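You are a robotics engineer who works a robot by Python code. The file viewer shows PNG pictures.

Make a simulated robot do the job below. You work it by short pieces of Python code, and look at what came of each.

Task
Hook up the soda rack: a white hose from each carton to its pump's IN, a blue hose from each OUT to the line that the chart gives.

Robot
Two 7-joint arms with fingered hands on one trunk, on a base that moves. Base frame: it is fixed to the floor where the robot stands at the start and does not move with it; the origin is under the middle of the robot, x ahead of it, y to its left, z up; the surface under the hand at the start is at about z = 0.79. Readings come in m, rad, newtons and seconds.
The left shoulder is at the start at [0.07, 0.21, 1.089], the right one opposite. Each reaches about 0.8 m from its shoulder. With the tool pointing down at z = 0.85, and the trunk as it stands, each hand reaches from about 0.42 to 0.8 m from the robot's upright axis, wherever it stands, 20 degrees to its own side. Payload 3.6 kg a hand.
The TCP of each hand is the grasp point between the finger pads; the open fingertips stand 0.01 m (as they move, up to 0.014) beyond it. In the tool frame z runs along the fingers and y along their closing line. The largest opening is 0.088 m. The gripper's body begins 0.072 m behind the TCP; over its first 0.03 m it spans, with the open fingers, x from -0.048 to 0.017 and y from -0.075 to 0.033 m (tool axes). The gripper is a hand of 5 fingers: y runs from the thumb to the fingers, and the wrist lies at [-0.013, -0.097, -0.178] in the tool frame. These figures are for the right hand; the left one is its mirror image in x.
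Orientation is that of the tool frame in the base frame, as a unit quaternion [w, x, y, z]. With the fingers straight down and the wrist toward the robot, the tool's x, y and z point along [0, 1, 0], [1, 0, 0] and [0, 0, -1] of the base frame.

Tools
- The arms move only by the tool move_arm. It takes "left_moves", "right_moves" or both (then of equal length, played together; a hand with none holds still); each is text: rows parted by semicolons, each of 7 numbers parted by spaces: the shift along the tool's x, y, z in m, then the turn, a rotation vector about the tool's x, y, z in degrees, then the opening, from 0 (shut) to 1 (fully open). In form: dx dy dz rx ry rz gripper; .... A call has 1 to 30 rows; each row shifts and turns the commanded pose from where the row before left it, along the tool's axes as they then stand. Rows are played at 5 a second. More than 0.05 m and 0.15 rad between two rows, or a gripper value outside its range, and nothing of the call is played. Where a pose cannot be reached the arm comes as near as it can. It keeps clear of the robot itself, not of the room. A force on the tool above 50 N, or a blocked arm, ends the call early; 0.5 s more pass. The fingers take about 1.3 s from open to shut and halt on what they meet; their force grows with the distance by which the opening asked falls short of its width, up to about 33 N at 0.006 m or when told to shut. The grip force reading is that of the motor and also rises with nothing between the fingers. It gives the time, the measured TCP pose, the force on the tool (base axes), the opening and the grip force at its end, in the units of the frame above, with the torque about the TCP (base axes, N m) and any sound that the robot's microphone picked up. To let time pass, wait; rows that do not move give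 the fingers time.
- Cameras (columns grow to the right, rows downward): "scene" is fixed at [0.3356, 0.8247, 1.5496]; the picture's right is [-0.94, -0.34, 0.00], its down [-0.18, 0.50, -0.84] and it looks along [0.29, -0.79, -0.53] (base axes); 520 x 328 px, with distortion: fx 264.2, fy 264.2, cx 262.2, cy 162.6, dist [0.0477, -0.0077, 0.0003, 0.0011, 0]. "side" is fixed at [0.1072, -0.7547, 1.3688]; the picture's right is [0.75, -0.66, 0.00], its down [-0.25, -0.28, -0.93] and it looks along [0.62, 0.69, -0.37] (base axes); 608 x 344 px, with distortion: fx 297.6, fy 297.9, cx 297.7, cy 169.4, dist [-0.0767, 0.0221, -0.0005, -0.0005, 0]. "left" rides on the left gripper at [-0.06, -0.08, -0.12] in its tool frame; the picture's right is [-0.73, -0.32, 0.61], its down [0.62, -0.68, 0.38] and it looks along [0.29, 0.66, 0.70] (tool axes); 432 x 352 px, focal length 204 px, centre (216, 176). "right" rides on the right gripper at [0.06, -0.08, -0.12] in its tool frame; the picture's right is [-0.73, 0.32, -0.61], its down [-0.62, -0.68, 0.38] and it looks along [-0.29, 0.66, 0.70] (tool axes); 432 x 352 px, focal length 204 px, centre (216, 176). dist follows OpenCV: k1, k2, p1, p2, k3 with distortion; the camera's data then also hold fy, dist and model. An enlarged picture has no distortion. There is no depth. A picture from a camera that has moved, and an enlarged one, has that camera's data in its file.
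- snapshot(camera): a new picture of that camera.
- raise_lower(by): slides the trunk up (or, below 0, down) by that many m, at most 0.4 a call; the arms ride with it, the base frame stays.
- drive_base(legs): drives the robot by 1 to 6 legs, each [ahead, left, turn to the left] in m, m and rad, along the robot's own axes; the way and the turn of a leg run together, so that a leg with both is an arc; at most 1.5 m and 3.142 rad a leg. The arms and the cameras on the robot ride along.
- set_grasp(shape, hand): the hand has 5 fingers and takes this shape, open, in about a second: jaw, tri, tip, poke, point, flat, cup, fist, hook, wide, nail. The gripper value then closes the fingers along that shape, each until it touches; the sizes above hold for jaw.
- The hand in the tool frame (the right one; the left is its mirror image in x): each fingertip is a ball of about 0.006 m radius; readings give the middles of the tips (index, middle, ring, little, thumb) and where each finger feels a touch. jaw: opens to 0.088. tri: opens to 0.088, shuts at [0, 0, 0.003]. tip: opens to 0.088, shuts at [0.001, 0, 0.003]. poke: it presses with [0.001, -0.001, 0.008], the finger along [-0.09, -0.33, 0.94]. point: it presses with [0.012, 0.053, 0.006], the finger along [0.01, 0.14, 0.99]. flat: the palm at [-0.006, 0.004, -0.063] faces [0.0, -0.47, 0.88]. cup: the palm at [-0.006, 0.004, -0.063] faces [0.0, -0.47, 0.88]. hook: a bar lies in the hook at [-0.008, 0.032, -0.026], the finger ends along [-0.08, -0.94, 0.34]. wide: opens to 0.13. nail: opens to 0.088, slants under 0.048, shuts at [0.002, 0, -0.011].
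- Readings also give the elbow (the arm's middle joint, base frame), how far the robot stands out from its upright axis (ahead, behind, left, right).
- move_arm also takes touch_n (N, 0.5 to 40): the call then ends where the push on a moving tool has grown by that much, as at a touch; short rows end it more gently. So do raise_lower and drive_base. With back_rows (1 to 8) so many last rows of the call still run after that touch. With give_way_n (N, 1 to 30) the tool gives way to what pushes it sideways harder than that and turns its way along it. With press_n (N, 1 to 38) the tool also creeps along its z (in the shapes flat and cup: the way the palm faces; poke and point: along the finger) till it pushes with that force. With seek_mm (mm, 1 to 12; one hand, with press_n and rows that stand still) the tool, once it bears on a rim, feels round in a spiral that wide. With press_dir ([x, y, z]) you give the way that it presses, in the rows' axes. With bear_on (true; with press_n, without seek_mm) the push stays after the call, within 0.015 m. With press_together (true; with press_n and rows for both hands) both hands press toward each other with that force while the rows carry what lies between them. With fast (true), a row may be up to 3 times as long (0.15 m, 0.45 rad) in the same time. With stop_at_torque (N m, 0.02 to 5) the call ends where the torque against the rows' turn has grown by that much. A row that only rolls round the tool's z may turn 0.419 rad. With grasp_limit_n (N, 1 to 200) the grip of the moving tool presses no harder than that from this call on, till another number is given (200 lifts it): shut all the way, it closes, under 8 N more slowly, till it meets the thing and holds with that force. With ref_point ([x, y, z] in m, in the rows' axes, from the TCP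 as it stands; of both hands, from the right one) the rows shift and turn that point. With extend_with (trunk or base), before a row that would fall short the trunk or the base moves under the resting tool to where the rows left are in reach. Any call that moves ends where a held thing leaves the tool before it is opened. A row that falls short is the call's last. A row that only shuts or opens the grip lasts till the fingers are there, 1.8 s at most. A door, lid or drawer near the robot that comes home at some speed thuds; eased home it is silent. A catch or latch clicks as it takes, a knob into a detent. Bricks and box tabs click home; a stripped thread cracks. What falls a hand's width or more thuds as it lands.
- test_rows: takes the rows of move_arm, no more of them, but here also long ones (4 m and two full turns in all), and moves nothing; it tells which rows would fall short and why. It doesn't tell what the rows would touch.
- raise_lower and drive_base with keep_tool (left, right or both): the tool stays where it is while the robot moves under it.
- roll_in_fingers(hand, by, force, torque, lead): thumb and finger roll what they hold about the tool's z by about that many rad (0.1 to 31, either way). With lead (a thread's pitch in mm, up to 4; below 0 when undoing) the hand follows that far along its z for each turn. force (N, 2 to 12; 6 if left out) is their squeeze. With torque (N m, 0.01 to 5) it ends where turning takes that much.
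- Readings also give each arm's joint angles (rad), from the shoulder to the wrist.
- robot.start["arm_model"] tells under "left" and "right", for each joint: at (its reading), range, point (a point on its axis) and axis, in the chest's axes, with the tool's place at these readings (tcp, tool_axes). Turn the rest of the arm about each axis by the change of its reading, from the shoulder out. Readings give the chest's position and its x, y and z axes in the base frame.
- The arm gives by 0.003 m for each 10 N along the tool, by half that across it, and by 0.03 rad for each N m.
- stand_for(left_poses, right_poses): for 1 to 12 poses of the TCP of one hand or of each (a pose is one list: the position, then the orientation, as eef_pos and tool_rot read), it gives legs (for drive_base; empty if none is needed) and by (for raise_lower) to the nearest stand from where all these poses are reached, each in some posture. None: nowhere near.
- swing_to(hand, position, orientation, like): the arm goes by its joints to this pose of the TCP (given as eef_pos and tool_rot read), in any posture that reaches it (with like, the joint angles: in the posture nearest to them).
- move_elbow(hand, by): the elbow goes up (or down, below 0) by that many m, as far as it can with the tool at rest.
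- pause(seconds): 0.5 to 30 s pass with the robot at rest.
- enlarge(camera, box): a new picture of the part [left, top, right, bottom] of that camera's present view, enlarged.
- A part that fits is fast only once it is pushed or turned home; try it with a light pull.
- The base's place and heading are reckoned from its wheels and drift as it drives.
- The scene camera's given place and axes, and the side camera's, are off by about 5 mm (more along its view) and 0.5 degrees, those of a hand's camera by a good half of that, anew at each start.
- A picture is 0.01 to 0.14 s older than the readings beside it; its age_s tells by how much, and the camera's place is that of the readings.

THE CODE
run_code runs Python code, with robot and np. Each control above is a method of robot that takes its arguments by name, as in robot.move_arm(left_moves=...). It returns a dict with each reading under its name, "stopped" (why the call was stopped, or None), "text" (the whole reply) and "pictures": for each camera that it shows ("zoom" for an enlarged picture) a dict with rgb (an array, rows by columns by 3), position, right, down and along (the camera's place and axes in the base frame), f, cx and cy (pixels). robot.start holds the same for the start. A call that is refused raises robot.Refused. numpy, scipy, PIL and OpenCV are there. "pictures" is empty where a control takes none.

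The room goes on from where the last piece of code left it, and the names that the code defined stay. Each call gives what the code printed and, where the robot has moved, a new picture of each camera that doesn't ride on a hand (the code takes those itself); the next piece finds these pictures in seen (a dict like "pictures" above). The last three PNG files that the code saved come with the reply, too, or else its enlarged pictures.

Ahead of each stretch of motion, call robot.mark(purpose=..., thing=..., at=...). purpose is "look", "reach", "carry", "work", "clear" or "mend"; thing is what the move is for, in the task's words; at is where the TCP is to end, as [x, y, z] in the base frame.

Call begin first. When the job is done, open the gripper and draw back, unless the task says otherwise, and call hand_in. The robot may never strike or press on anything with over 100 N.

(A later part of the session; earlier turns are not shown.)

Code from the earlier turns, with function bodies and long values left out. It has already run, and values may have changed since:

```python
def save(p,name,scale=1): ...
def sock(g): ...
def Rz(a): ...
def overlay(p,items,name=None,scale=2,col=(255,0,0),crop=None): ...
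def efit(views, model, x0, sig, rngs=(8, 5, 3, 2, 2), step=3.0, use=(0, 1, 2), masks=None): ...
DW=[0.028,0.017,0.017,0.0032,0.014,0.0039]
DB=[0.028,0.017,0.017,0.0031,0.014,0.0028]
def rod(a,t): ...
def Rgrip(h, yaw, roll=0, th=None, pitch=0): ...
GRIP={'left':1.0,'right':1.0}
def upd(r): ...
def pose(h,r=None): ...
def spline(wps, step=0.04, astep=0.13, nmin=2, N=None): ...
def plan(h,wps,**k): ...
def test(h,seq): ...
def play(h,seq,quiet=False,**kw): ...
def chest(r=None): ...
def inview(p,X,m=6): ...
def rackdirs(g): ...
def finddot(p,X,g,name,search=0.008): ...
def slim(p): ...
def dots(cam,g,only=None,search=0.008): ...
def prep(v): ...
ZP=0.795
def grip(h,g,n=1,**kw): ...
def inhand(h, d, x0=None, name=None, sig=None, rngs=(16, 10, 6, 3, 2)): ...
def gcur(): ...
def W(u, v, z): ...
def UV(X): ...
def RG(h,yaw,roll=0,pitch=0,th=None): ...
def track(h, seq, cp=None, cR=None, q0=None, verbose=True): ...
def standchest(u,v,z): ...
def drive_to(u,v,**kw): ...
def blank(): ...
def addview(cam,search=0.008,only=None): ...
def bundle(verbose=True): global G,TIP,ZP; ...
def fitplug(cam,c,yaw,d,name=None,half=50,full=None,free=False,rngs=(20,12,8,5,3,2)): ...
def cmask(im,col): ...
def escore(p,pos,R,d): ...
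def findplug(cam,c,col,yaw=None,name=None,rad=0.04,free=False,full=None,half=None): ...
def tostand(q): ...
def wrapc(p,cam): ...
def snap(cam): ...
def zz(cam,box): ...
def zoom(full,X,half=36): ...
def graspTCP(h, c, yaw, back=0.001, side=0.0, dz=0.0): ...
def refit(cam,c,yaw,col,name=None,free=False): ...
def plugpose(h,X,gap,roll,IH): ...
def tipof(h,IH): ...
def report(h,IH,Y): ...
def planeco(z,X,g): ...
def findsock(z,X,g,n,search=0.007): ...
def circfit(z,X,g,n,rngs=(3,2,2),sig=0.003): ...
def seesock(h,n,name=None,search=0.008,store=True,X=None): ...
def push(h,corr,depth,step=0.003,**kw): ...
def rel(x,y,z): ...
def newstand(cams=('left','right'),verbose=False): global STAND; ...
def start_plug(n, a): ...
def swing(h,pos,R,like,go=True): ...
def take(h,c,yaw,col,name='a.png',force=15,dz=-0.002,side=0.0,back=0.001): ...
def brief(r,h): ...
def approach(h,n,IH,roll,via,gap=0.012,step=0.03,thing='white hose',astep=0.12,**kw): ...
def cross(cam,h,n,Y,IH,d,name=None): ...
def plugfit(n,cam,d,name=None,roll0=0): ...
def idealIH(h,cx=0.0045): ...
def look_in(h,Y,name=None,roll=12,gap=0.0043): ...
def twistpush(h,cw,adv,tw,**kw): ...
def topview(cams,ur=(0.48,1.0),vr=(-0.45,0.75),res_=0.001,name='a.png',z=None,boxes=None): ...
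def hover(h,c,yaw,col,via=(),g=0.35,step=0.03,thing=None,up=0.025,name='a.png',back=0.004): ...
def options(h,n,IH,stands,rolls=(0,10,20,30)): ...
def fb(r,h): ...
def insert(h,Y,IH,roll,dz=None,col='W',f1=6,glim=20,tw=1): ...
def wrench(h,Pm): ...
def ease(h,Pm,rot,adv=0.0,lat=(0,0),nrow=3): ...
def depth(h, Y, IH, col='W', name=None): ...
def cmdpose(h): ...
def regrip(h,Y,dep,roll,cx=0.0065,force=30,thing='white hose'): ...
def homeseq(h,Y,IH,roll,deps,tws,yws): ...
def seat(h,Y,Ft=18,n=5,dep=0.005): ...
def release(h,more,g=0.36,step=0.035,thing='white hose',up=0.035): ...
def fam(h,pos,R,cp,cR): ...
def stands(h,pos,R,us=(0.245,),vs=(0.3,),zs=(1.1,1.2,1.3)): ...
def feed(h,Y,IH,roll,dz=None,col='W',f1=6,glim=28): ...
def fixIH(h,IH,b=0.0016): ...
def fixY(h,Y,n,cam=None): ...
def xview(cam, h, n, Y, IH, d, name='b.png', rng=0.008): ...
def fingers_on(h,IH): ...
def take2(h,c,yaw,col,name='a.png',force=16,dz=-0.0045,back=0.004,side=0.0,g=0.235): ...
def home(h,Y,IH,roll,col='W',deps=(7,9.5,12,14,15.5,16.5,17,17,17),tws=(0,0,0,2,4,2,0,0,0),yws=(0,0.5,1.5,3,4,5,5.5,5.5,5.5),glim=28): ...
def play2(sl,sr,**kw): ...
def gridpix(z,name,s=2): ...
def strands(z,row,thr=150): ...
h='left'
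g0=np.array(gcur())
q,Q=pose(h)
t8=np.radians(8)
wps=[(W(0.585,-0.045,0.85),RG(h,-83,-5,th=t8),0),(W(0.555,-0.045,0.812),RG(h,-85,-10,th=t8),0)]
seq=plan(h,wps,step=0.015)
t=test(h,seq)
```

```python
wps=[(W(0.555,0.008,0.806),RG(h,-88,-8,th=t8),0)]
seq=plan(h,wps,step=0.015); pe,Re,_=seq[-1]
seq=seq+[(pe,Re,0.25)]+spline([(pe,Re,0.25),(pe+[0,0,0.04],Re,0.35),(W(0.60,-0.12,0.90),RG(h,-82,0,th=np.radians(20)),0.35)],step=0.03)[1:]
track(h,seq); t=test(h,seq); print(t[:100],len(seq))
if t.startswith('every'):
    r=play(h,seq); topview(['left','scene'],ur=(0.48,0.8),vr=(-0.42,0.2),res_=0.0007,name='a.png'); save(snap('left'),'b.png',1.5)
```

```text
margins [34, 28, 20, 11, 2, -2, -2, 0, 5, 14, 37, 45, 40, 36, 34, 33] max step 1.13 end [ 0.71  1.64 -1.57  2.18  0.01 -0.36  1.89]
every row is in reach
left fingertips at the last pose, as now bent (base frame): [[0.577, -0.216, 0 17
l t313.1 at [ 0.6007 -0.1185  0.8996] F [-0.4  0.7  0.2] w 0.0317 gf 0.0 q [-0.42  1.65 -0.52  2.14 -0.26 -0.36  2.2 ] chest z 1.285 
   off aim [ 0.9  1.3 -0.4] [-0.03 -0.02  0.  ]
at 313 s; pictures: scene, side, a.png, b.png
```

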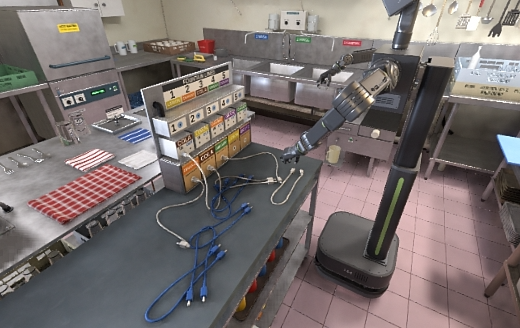

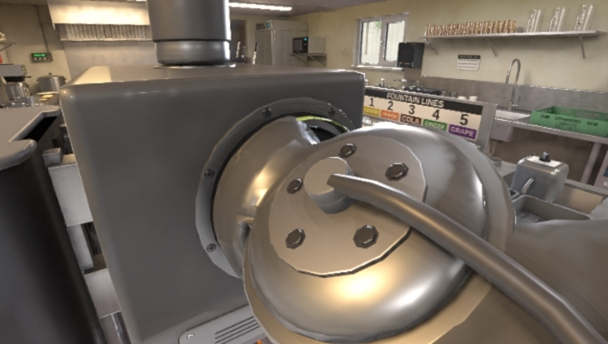

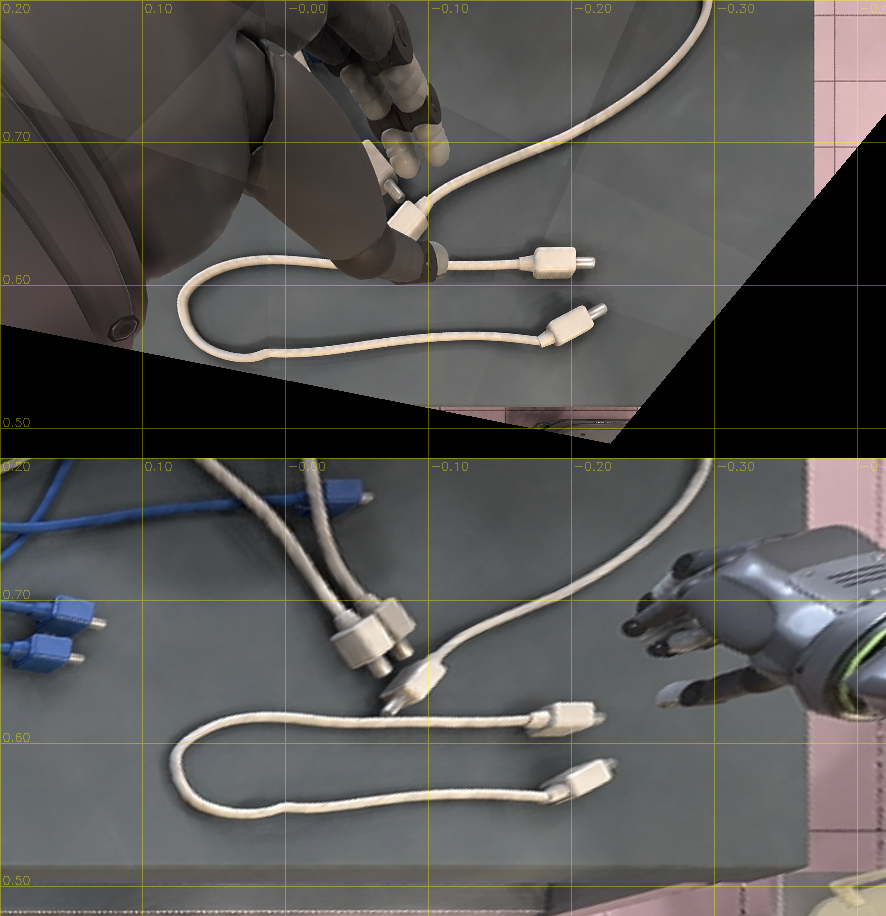

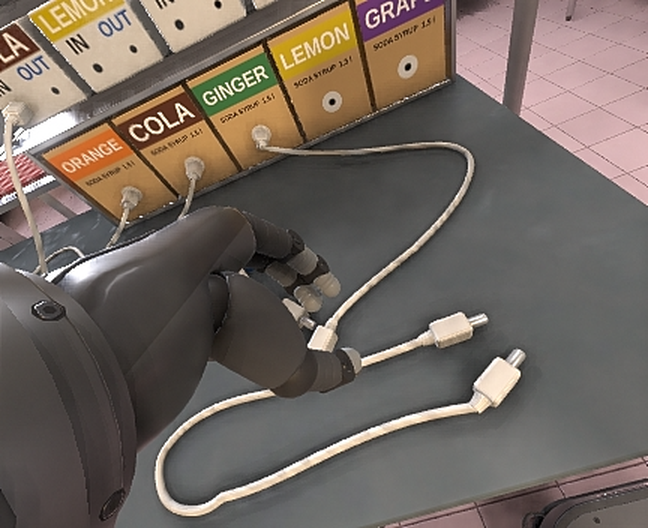

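```python
c,yaw=findplug('left',W(0.615,-0.19,ZP),'W',yaw=np.radians(-90)+gcur()[2],rad=0.01)
res=hover('left',c,yaw,'W',name='a.png')
print(res is not None and UV(res[0]))
options('left','C5',(Rgrip('left',0).T@np.array([0.005,0,-0.003]),Rgrip('left',0).T),[(0.245,-0.452,z_) for z_ in(1.09,1.13,1.17,1.2)])
```

```text
plug W left [ 0.6149 -0.1869  0.7987] yaw -89.3 moved [0.4 3.  0. ] score 70 
margins [25, 45, 51, 57, 61] max step 0.54 end [-0.18  1.2  -0.65  1.9   0.44 -0.24  1.19]
l t314.7 at [ 0.6138 -0.1818  0.8278] F [0.9 0.5 0. ] w 0.0317 gf 0.1 q [-0.11  1.26 -0.74  1.94  0.25 -0.24  1.43] chest z 1.276 
   off aim [-0.7  0.2 -0.7] [-0.08 -0.13  0.15]
refit [ 0.6154 -0.1865  0.7987] yaw -89.5 moved [0.6 0.4 0. ] score 56
[ 0.6154 -0.1865  0.7987]
(0.245, -0.452, 1.09) {0: [0.11, -0.01], 10: [0.14, 0.23], 20: [0.17, 0.31], 30: [0.22, 0.39]}
(0.245, -0.452, 1.13) {0: [0.11, -5], 10: [0.13, 0.26], 20: [0.17, 0.33], 30: [0.23, 0.36]}
(0.245, -0.452, 1.17) {0: [0.11, -5], 10: [0.14, 0.2], 20: [0.18, 0.26], 30: [0.24, 0.3]}
(0.245, -0.452, 1.2) {0: [0.13, -9], 10: [0.14, -5], 20: [0.2, 0.19], 30: [0.27, 0.24]}
at 315 s; pictures: scene, side, a.png
```

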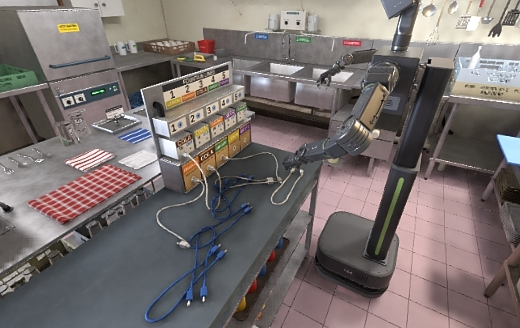

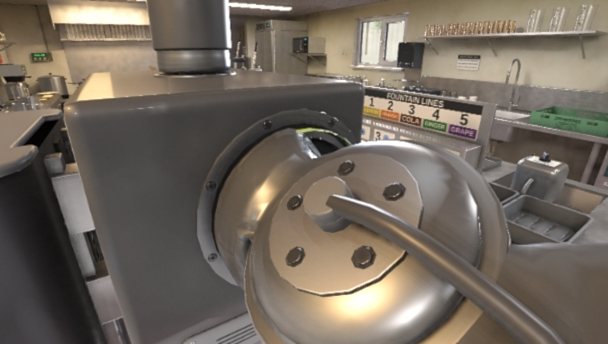

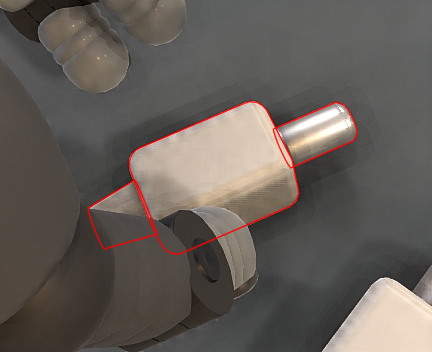

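```python
def take2(h,c,yaw,col,name='a.png',force=16,dz=-0.005,back=0.005,side=0.0,g=0.235,z0=0.0):
    pg,Rg=graspTCP(h,c,yaw,dz=dz,side=side,back=back); pg[2]+=z0; p,R=pose(h); zt=pg[2]-dz
    top=np.r_[pg[:2],min(p[2],zt+0.014)]
    seq=spline([(p,R,GRIP[h]),(top,Rg,0.29)],step=0.01,astep=0.1)+[(np.r_[pg[:2],zt+0.006],Rg,g+0.02),(np.r_[pg[:2],zt+0.001],Rg,g),(pg,Rg,g),(pg,Rg,g),(pg,Rg,0.0)]
    t=test(h,seq)
    if not t.startswith('every'): print(t[:300]); return None
    r=play(h,seq,grasp_limit_n=force); p,R=pose(h); CMD[h]=pg
    I=inhand(h,DW if col=='W' else DB,name=name); s=1 if h=='right' else -1; cam=p+R@np.array([0.06*s,-0.08,-0.12]); cc=p+R@I[0]; d=(cc-cam)/np.linalg.norm(cc-cam); b=(ZP+z0-cc[2])/d[2]
    print('   depth bias vs table',round(b*1000,1)); I=(I[0]+R.T@d*b,I[1]); fingers_on(h,I); return I
CMD={}
c,yaw,_=res; IH=take2(h,c,yaw,'W')
```

```text
l t317.6 at [ 0.6159 -0.1818  0.8017] F [ 1.1 -1.7  9.2] w 0.0113 gf 15.6 q [-0.06  1.19 -0.81  1.83  0.25 -0.19  1.37] chest z 1.278 
    {'left_touch': [[-8, 8, 4], [9, 11, 5], None, None, [0, -7, 3]]}
   off aim [ 0.6 -1.6  3.2] [-0.09 -0.37  0.11]
in hand: c [ 4.5 -0.5 -1.5] rot [ 0.7 -1.1 -6.5] sd [0.1 0.  0.9] [1.4 1.5 1. ] e 0.3
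   depth bias vs table 1.8
   tips in plug frame (index,middle,thumb) [[3.1, 10.8, 3.5], [-12.2, 9.8, -1.6], [-2.2, -13.0, 0.1]]
at 318 s; pictures: scene, side, a.png
```

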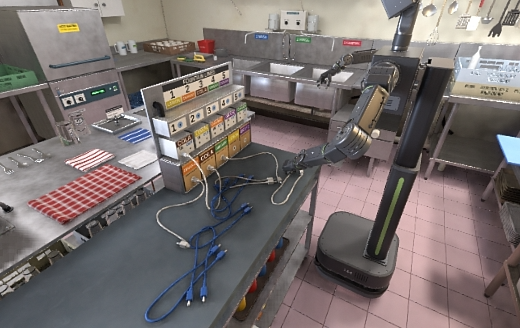

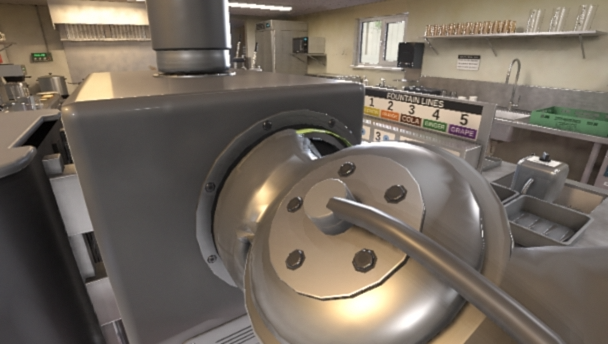

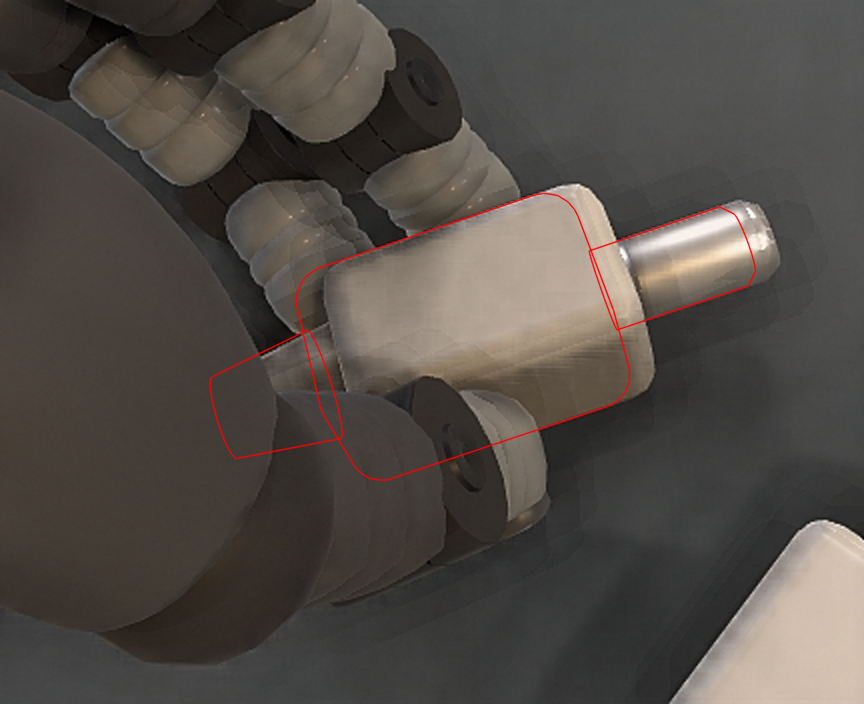

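```python
def inhand2(h,d,x0=None,name=None,ks=np.arange(-0.005,0.0051,0.001),yaws=(-5,0,5)):
    p,R=pose(h); R0=Rgrip(h,0).T
    if x0 is None: x0=(R0@np.array([0.004,0,-0.003]),R0)
    z=zoom(snap(h),p+R@x0[0],52); best=None
    for y in yaws:
        Rp=x0[1]@Rz(np.radians(y))
        for k in ks:
            for l_ in (-0.0012,0,0.0012):
                cc=x0[0]+Rp@[k,l_,0]; s=escore(z,p+R@cc,R@Rp,d)
                if best is None or s>best[0]: best=(s,cc,Rp)
    return inhand(h,d,x0=best[1:],name=name,sig=[.002,.002,.002,.08,.08,.08],rngs=(10,6,4,3,2))
I=inhand2(h,DW,name='a.png'); fingers_on(h,fixIH(h,I,0.0015))
p,R=pose(h); pc=CMD[h]; ax=R@I[1][:,0]; ax[2]=0
robot.mark(purpose='mend',thing='white hose',at=(p+ax*0.003).round(3).tolist())
p2=pc+ax*0.0035
r=play(h,[(pc,R,0),(pc+[0,0,0.004],R,0.235),(p2+[0,0,0.005],R,0.235),(p2+[0,0,0.001],R,0.235),(p2+[0,0,0.001],R,0.235),(p2+[0,0,0.001],R,0)],grasp_limit_n=16); CMD[h]=p2+[0,0,0.001]
I=inhand2(h,DW,name='b.png'); IH=fixIH(h,I,0.0015); fingers_on(h,IH)
```

```text
in hand: c [ 7.1 -0.6 -1.7] rot [-0.4 -0.4 -6.2] sd [0.1 0.  0.5] [0.9 0.6 0.4] e 0.24
   tips in plug frame (index,middle,thumb) [[0.6, 10.6, 3.8], [-14.7, 9.8, -1.5], [-4.9, -13.1, -0.2]]
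l t319.6 at [ 0.616  -0.1844  0.8024] F [2.5 0.8 8.4] w 0.0126 gf 10.5 q [-0.06  1.18 -0.8   1.84  0.25 -0.2   1.37] chest z 1.277 
    {'left_touch': [[-7, 7, 3], [10, 11, 8], None, None, [0, -10, 4]]}
   off aim [ 1.2 -0.8  2.9] [ 0.08  0.03 -0.18]
in hand: c [ 4. -1. -2.] rot [-0.5 -1.  -1.8] sd [0.1 0.  0.5] [0.8 0.6 0.4] e 0.24
   tips in plug frame (index,middle,thumb) [[4.0, 12.4, 3.1], [-9.9, 12.9, -1.6], [-2.2, -15.8, 0.1]]
at 320 s; pictures: scene, side, a.png, b.png
```

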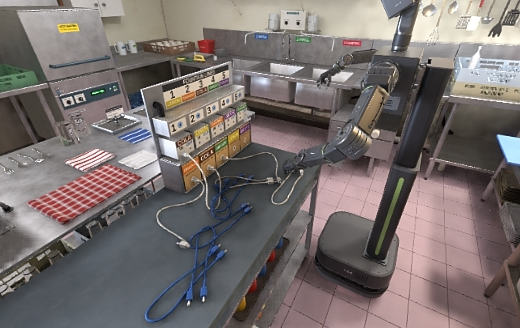

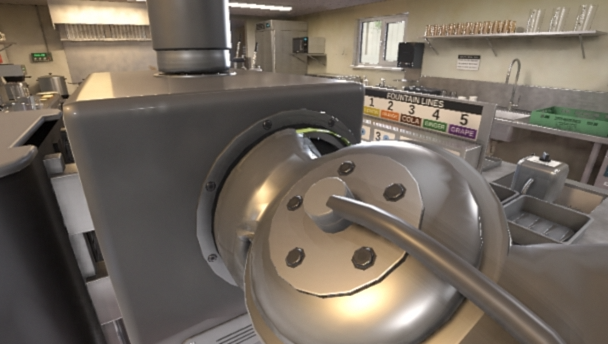

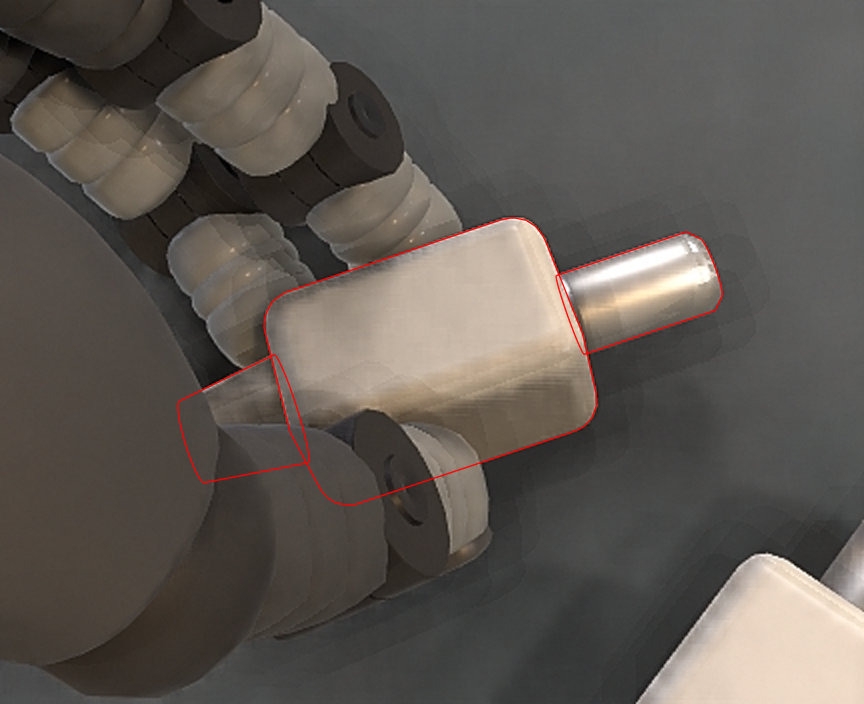

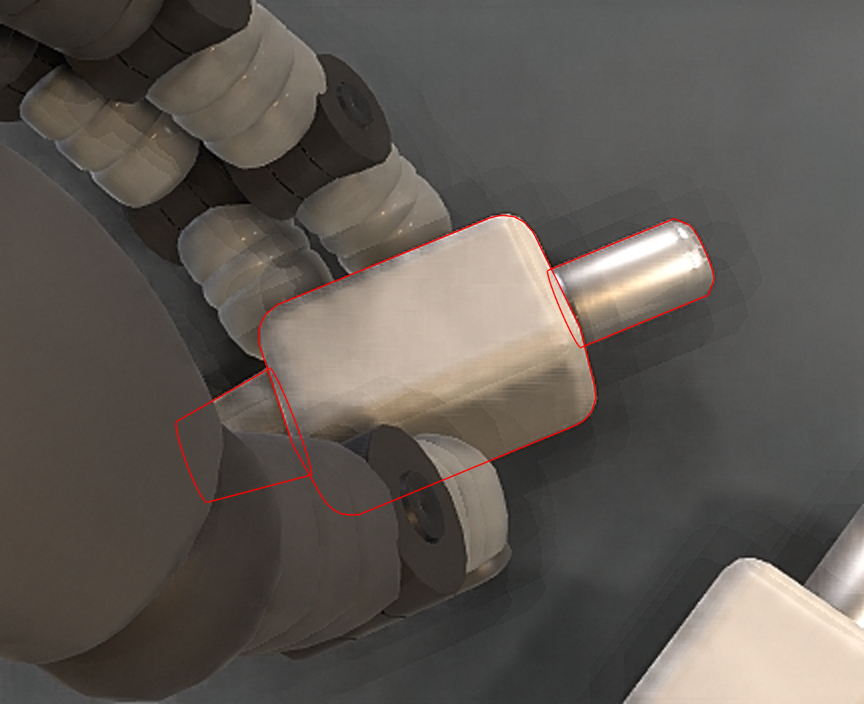

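```python
p,R=pose(h); n_='C5'; roll=28; nn=rackdirs(gcur())[0]
wps=[(p+[0,0,0.03],R,0),(W(0.66,-0.235,0.93),RG(h,-72,8),0),(W(0.79,-0.28,1.03),RG(h,-35,24),0)]
seq=[(CMD[h],R,0)]+spline([(p+[0,0,0.002],R,0)]+wps,step=0.03); track(h,seq); t=test(h,seq); print(t[:100])
if t.startswith('every'):
    robot.mark(purpose='carry',thing='white hose',at=plugpose(h,sock(gcur())[n_],-0.014,roll,IH)[0].round(3).tolist())
    r=play(h,seq)
    r=upd(robot.raise_lower(by=float(1.125-chest()[0][2]))); brief(r,h)
    I=inhand2(h,DW,x0=I,name='a.png'); IH=fixIH(h,I,0.0015); fingers_on(h,IH)
    topview(['scene'],ur=(0.48,1.0),vr=(-0.42,0.2),res_=0.0007,name='b.png')
```

```text
margins [66, 62, 54, 45, 37, 31, 27, 26, 27, 31, 29, 29, 30, 29] max step 0.21 end [ 1.62  0.9  -1.85  1.92  1.07 -1.12  2.39]
every row is in reach
left fingertips at the last pose, as now bent (base frame): [[0.75, -0.392, 1.
l t323.8 at [ 0.7939 -0.2802  1.0295] F [-0.4 -0.1 -0.2] w 0.0104 gf 11.3 q [ 1.11  0.89 -1.21  1.92  0.92 -1.41  2.19] chest z 1.275 
    {'left_touch': [[-7, 8, 4], [8, 8, 2], None, None, [0, -10, 3]]}
   off aim [ 3.8 -0.8 -0.5] [0.1  0.32 0.  ]
l t326.2 at [ 0.7926 -0.2802  0.8798] F [0.6 0.4 0. ] w 0.0104 gf 11.2 q [ 1.12  0.89 -1.22  1.92  0.92 -1.41  2.2 ] chest z 1.127 
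    {'left_touch': [[-7, 6, 4], [8, 9, 2], None, None, [1, -9, 3]]}
in hand: c [ 5.7  0.  -1.7] rot [-1.4 -4.6 -4.2] sd [0.1 0.  0.5] [1.  0.7 0.5] e 0.31
   tips in plug frame (index,middle,thumb) [[2.7, 10.7, 3.2], [-13.5, 11.2, -1.7], [-4.2, -14.0, -0.7]]
at 326 s; pictures: scene, side, a.png, b.png
```

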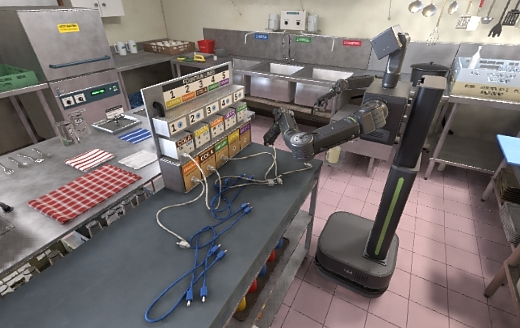

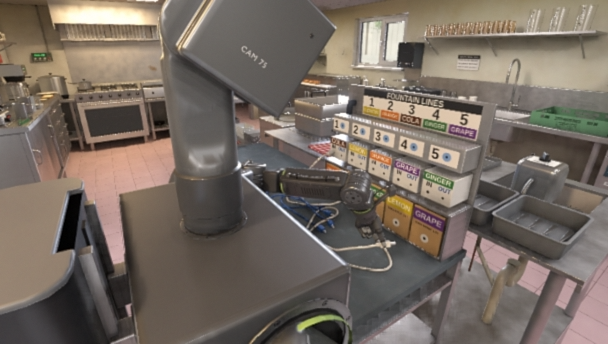

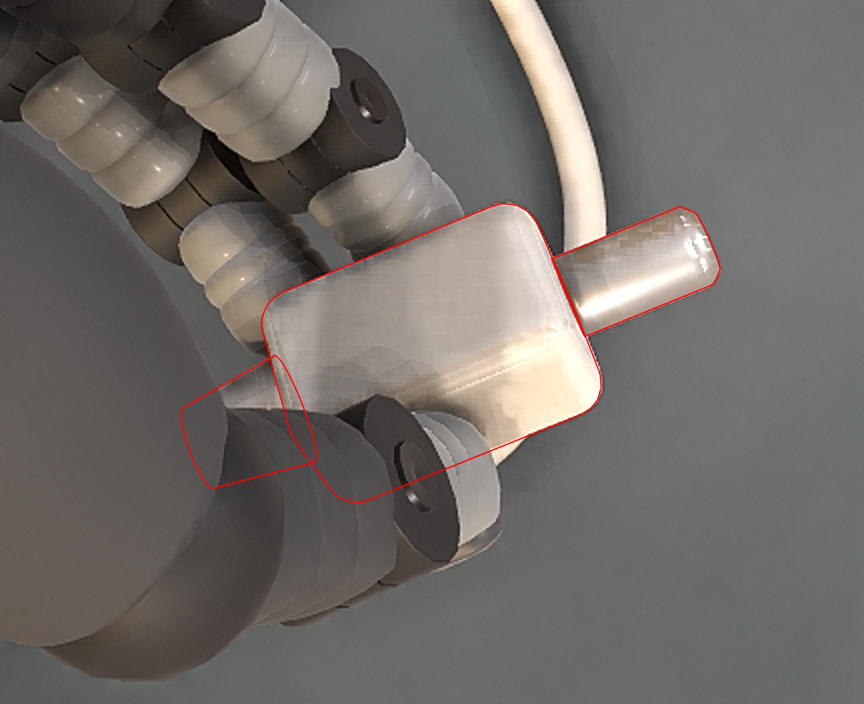

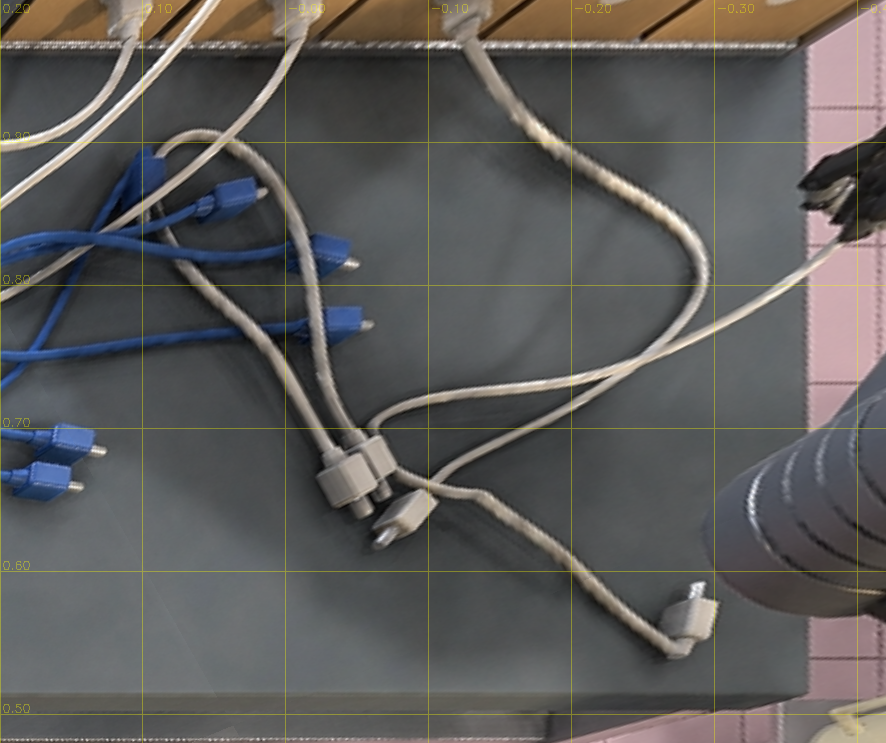

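```python
r=approach(h,n_,IH,roll,[],grasp_limit_n=16)
I=inhand2(h,DW,x0=I,name='a.png'); fingers_on(h,fixIH(h,I,0.0015))
Y1=seesock(h,n_,store=False); Y=fixY(h,Y1,n_); report(h,I,Y); dz=xview('side',h,n_,Y,I,DW,'b.png'); dz2=xview('right',h,n_,Y,I,DW,'c.png')
```

```text
margins [15, 21, 25, 25, 20, 17, 21, 29, 29] max step 0.4 end [ 1.65  0.31 -2.13  1.04  1.55 -1.12  2.65]
l t328.5 at [ 0.9224 -0.2965  0.841 ] F [ 0.4  0.1 -0.2] w 0.0104 gf 11.9 q [ 1.53  0.37 -1.86  1.06  1.32 -1.25  2.64] chest z 1.127 
    {'left_touch': [[-7, 7, 4], [8, 8, 1], None, None, [1, -9, 3]]}
   off aim [-0.1  0.4 -0.1] [-0.1   0.25  0.13]
in hand: c [ 4.7 -1.7 -0.5] rot [ 0.3 -2.8 -4.3] sd [0.1 0.  0.5] [0.8 0.6 0.4] e 0.31
   tips in plug frame (index,middle,thumb) [[2.6, 10.7, 0.9], [-12.8, 12.7, -2.7], [-3.4, -12.3, -1.7]]
C5 ncc 0.97 off prior [-0.1  1.  -1.5] depth corr 1.5 sd 0.8 w 0.65
tip-socket [-12.5  -1.9   2.5] axis deg [-0.8 -1.8]
xview side ncc 0.98 best shift along ray 4.0 [15, 19, 22, 22, 21, 22, 21, 22, 23, 23, 24, 23, 22, 22, 23, 25, 24, 25, 28, 34, 41, 44, 45, 45, 45, 42, 35, 30, 27, 24, 23, 22, 23]
xview right ncc 0.98 best shift along ray 3.0 [16, 16, 15, 17, 18, 18, 16, 15, 14, 12, 13, 15, 18, 19, 20, 21, 22, 23, 23, 27, 33, 51, 58, 53, 37, 22, 19, 16, 16, 16, 15, 14, 14]
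at 329 s; pictures: scene, side, a.png, b.png, c.png
```

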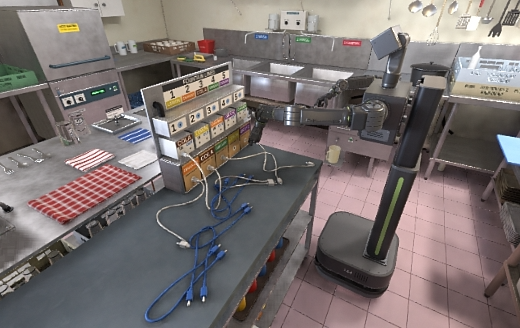

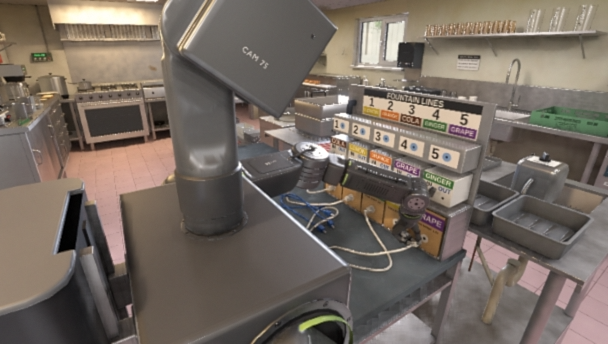

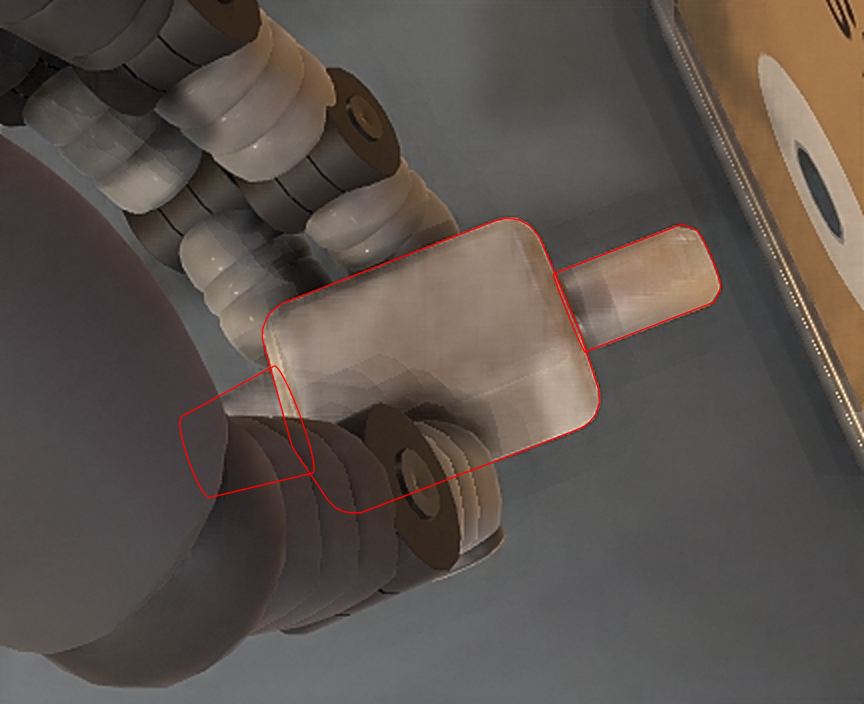

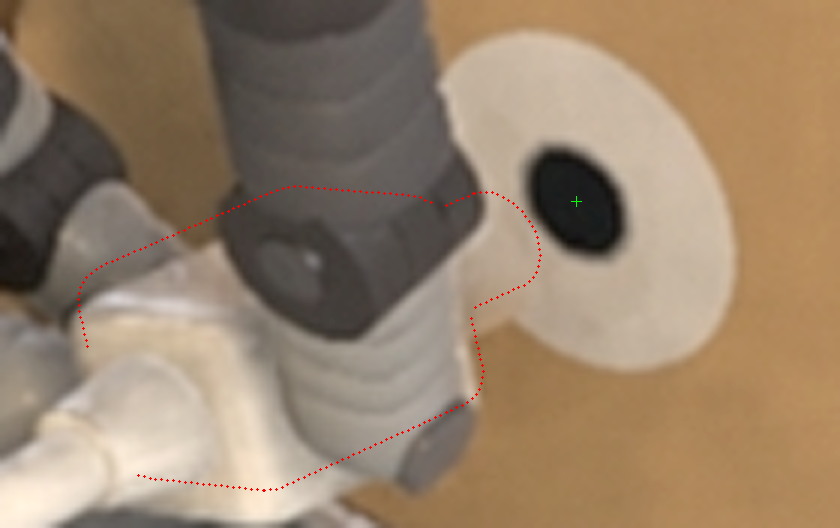

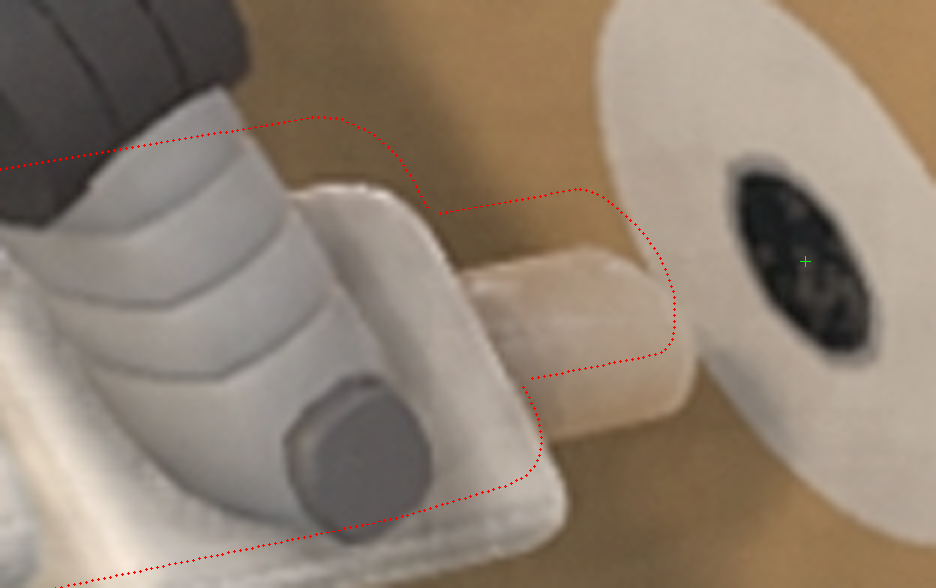

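```python
def home(h,Y,IH,roll,col='W',deps=(7,9.5,12,14,16,17.5,19,20,20.5,20.5),tws=(0,0,0,2,4,2,0,-1,0,0),yws=(0,0.5,1.5,3,4,5,5.5,5.5,5.5,5.5),glim=28):
    seq=[(*plugpose(h,Y,-0.005,roll,IH),0)]+homeseq(h,Y,IH,roll,deps,tws,yws)
    r=play(h,seq,quiet=True,grasp_limit_n=glim); print('  ',fb(r,h),'t',r['time_s']); F,M=wrench(h,Y+rackdirs(gcur())[0]*0.005); print('   M',M.round(3))
    return 'snap' in str(r.get('heard'))
def gapnow(h,n,Y,IH,col,name='a.png'):
    # plug fitted on the socket's axis in the hand camera
    d=DW if col=='W' else DB; g=gcur(); nn,l=rackdirs(g); z=zoom(snap(h),Y-nn*0.016,50); p,R=pose(h); Rp=Rz(-g[2])@R@IH[1]; r0=np.arctan2(Rp[2,1],Rp[2,2])
    model=lambda x,i:[(Y-nn*(0.014+x[0])+l*x[2]+[0,0,x[3]],Rz(g[2])@Rz(x[4])@rod([1,0,0],x[1]),d)]
    k=max((escore(z,*model([k,r0,s,0,0],0)[0]),k,s) for k in np.arange(-0.001,0.012,0.0005) for s in(-0.001,0,0.001))
    x,s,e=efit([z],model,[k[1],r0,k[2],0,0],[.001,.1,.001,.0005,.04],rngs=(6,4,3,2),use=(0,2)); overlay(z,model(x,0),name,2)
    print('   gap',round(x[0]*1000,1),'side',round(x[2]*1000,1),'yaw',round(np.degrees(x[4]),1)); return x[0]
ok,IH=feed(h,Y,I,roll,dz2,glim=18,f1=5)
if ok:
    I2=inhand2(h,DW,x0=I); e=report(h,fixIH(h,I2,0.003),Y)
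    if e[0]>2: ok=home(h,Y,IH,roll); gapnow(h,n_,Y,IH,'W'); print(ok)
```

```text
tip-socket [ 3.1 -0.2 -0.1] axis deg [ 0.1 -0.1]
   F [-2.7  0.6 -0.8] T [0.01 0.01 0.06] gf 18.4 heard None 
in hand: c [ 5.3 -1.9  0.2] rot [ 3.9 -4.7 -5. ] sd [0.1 0.  0.5] [0.8 0.6 0.4] e 0.28
tip-socket [3.8 0.  1.5] axis deg [0.1 1.9]
   F [-16.3   1.    0.7] T [-0.06 -0.18  0.12] gf 27.6 heard snap  t 332.7
   M [-0.065 -0.229  0.114]
   gap 11.7 side -0.2 yaw -0.2
True
at 333 s; pictures: scene, side, a.png
```

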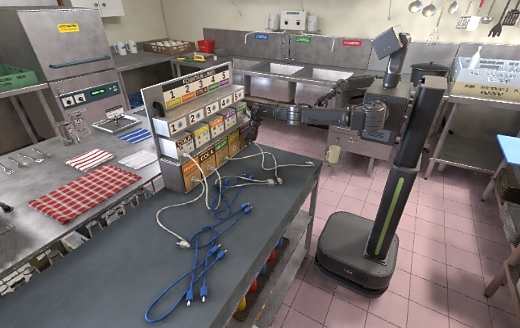

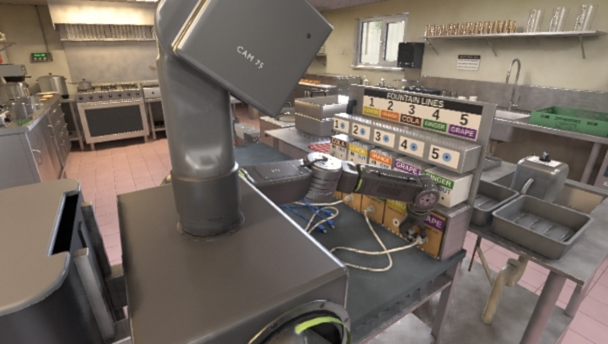

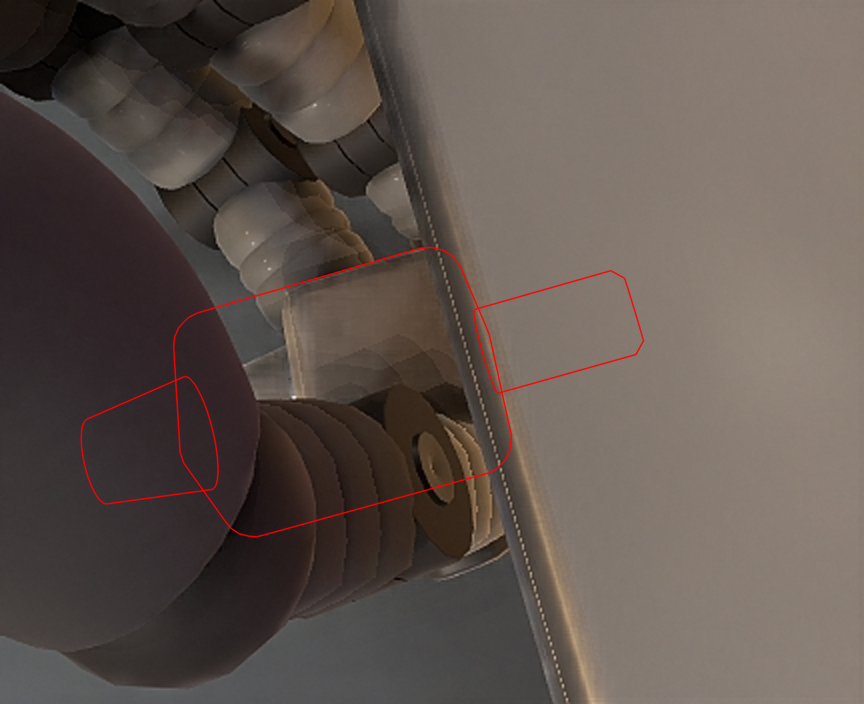

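```python
z=zoom(snap('right'),Y-nn*0.01,36); save(z,'a.png',2)
z=zoom(snap('right'),pose(h)[0]+[0,0,0.12],60); save(z,'b.png',2)
z=zoom(snap('side'),pose(h)[0]+[0,0,0.09],46); save(z,'c.png',1.5)
print(UV(snap('left')['position']))
```

```text
[ 0.9714 -0.2989  1.0014]
at 333 s; pictures: a.png, b.png, c.png
```

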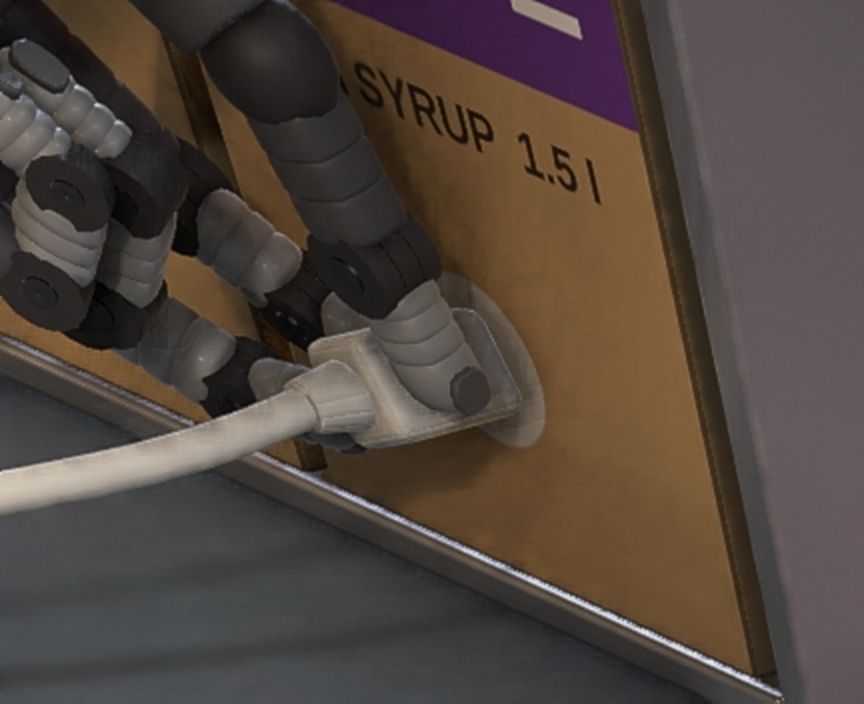

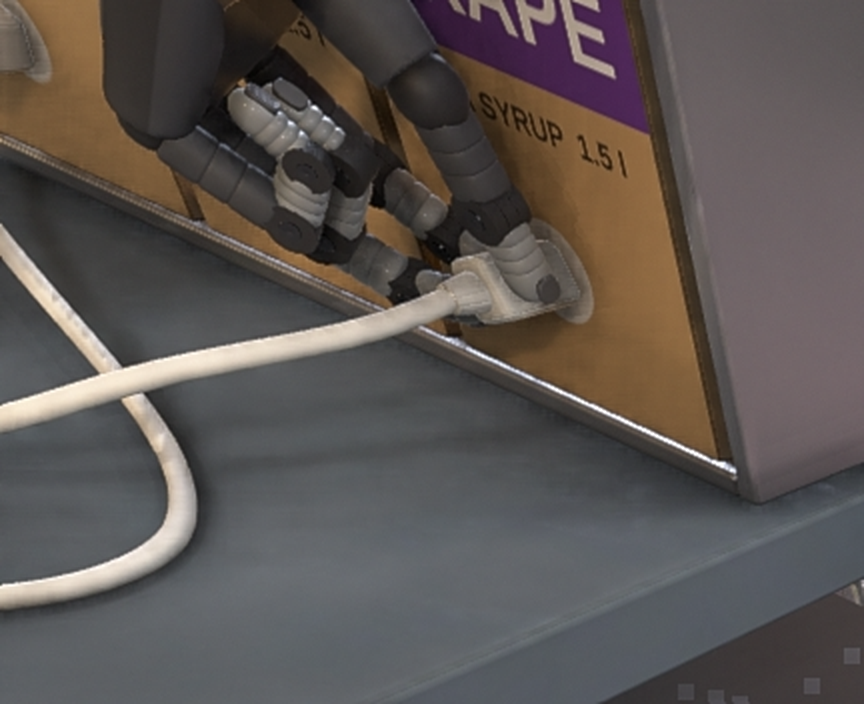

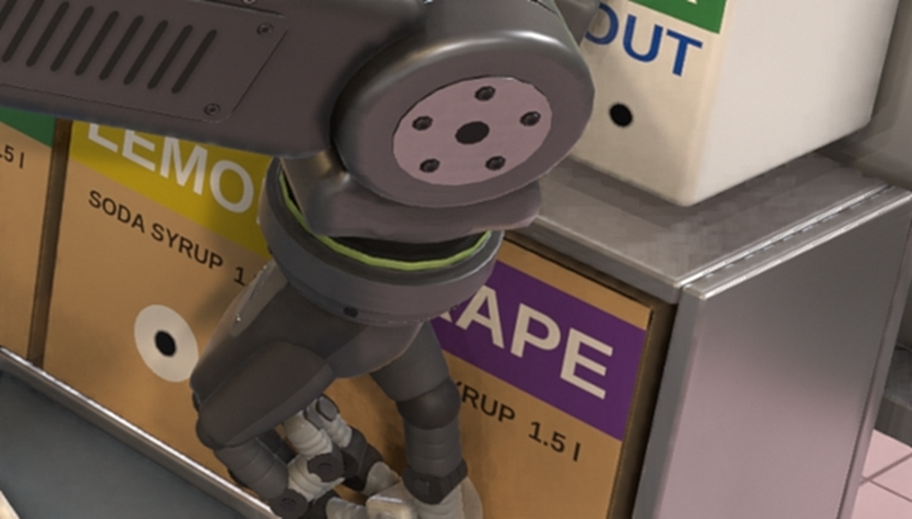

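```python
p,R=pose(h); pc,_=cmdpose(h); robot.mark(purpose='clear',thing='white hose',at=W(0.74,-0.16,0.93).round(3).tolist())
d=-R[:,2]*0.8-nn*0.45; d/=np.linalg.norm(d); p1=p-nn*0.002
seq=[(pc,R,0),(p1,R,0),(p1,R,0.36)]+spline([(p1,R,0.36),(p1+d*0.035,R,0.36),(W(0.83,-0.23,0.92),RG(h,-45,20),0.36),(W(0.73,-0.15,0.93),RG(h,-105,5),0.35)],step=0.035)[1:]
track(h,seq); t=test(h,seq); print(t[:60])
if t.startswith('every'):
    r=play(h,seq)
    def gaprel(n,cam,col,name=None,roll0=0):
        # gap of a seated plug relative to its own socket ring
        d=DW if col=='W' else DB; g=gcur(); X=sock(g)[n]; nn,l=rackdirs(g); full=snap(cam); dist=np.linalg.norm(X-full['position'])
        z=zoom(full,X-nn*0.012,int(max(full['rgb'].shape[1]/13,full['f']*0.035/dist))); px=z['f']*0.001/dist
        X2=circfit(z,X,g,n,rngs=(max(2,int(px*2)),max(2,int(px)),2),sig=1e-4)[0] if n[0]!='I' and n[0]!='O' else X
        model=lambda x,i:[(X2-nn*(0.014+x[0]),Rz(g[2])@rod([1,0,0],x[1]),d)]
        k=max((escore(z,*model([k,r_],0)[0]),k,r_) for k in np.arange(-0.001,0.008,0.001) for r_ in np.radians(np.arange(0,90,10)))
        x,s,e=efit([z],model,k[1:],[.001,.1],rngs=tuple(max(2,q*px) for q in(1.2,0.8,0.5)),step=1.5,use=(0,2))
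        if name: overlay(z,model(x,0),name,2)
        print(n,cam,'gap',round(x[0]*1000,1),'ring off',(Rz(-g[2])@(X2-X)*1000).round(1),'score',round(escore(z,*model(x,0)[0]))); return x[0]
    gaprel('C5','right','W','a.png'); gaprel('C5','left','W','b.png') if inview(snap('left'),Y) else None; gaprel('C3','left','W') ; gaprel('C3','right','W')
    topview(['left','scene'],ur=(0.5,0.96),vr=(-0.42,0.2),res_=0.0007,name='c.png')
```

```text
margins [20, 24, 28, 29, 30, 31, 32, 33, 34, 36, 37, 39, 41, 43, 45, 45, 50, 54, 55, 55, 55] max step 0.23 end [ 1.41  1.4  -1.51  1.81  1.89 -0.86  0.18]
every row is in reach
left fingertips at the last pose, as n
l t338.1 at [ 0.729  -0.1488  0.9271] F [-0.1 -0.   0.1] w 0.032 gf 0.1 q [ 1.75  1.41 -1.88  1.83  1.94 -0.81  0.17] chest z 1.123 
   off aim [-0.8  1.3 -2.9] [ 0.11 -0.31 -0.  ]
C5 right gap 3.2 ring off [-0.7  0.8  0.5] score 36
C5 left gap 0.4 ring off [ 0.   0.8 -0.5] score 50
C3 left gap -1.0 ring off [0.1 0.1 0.1] score 3
C3 right gap 5.2 ring off [ 0.5 -0.3 -0.1] score 12
at 338 s; pictures: scene, side, a.png, b.png, c.png
```

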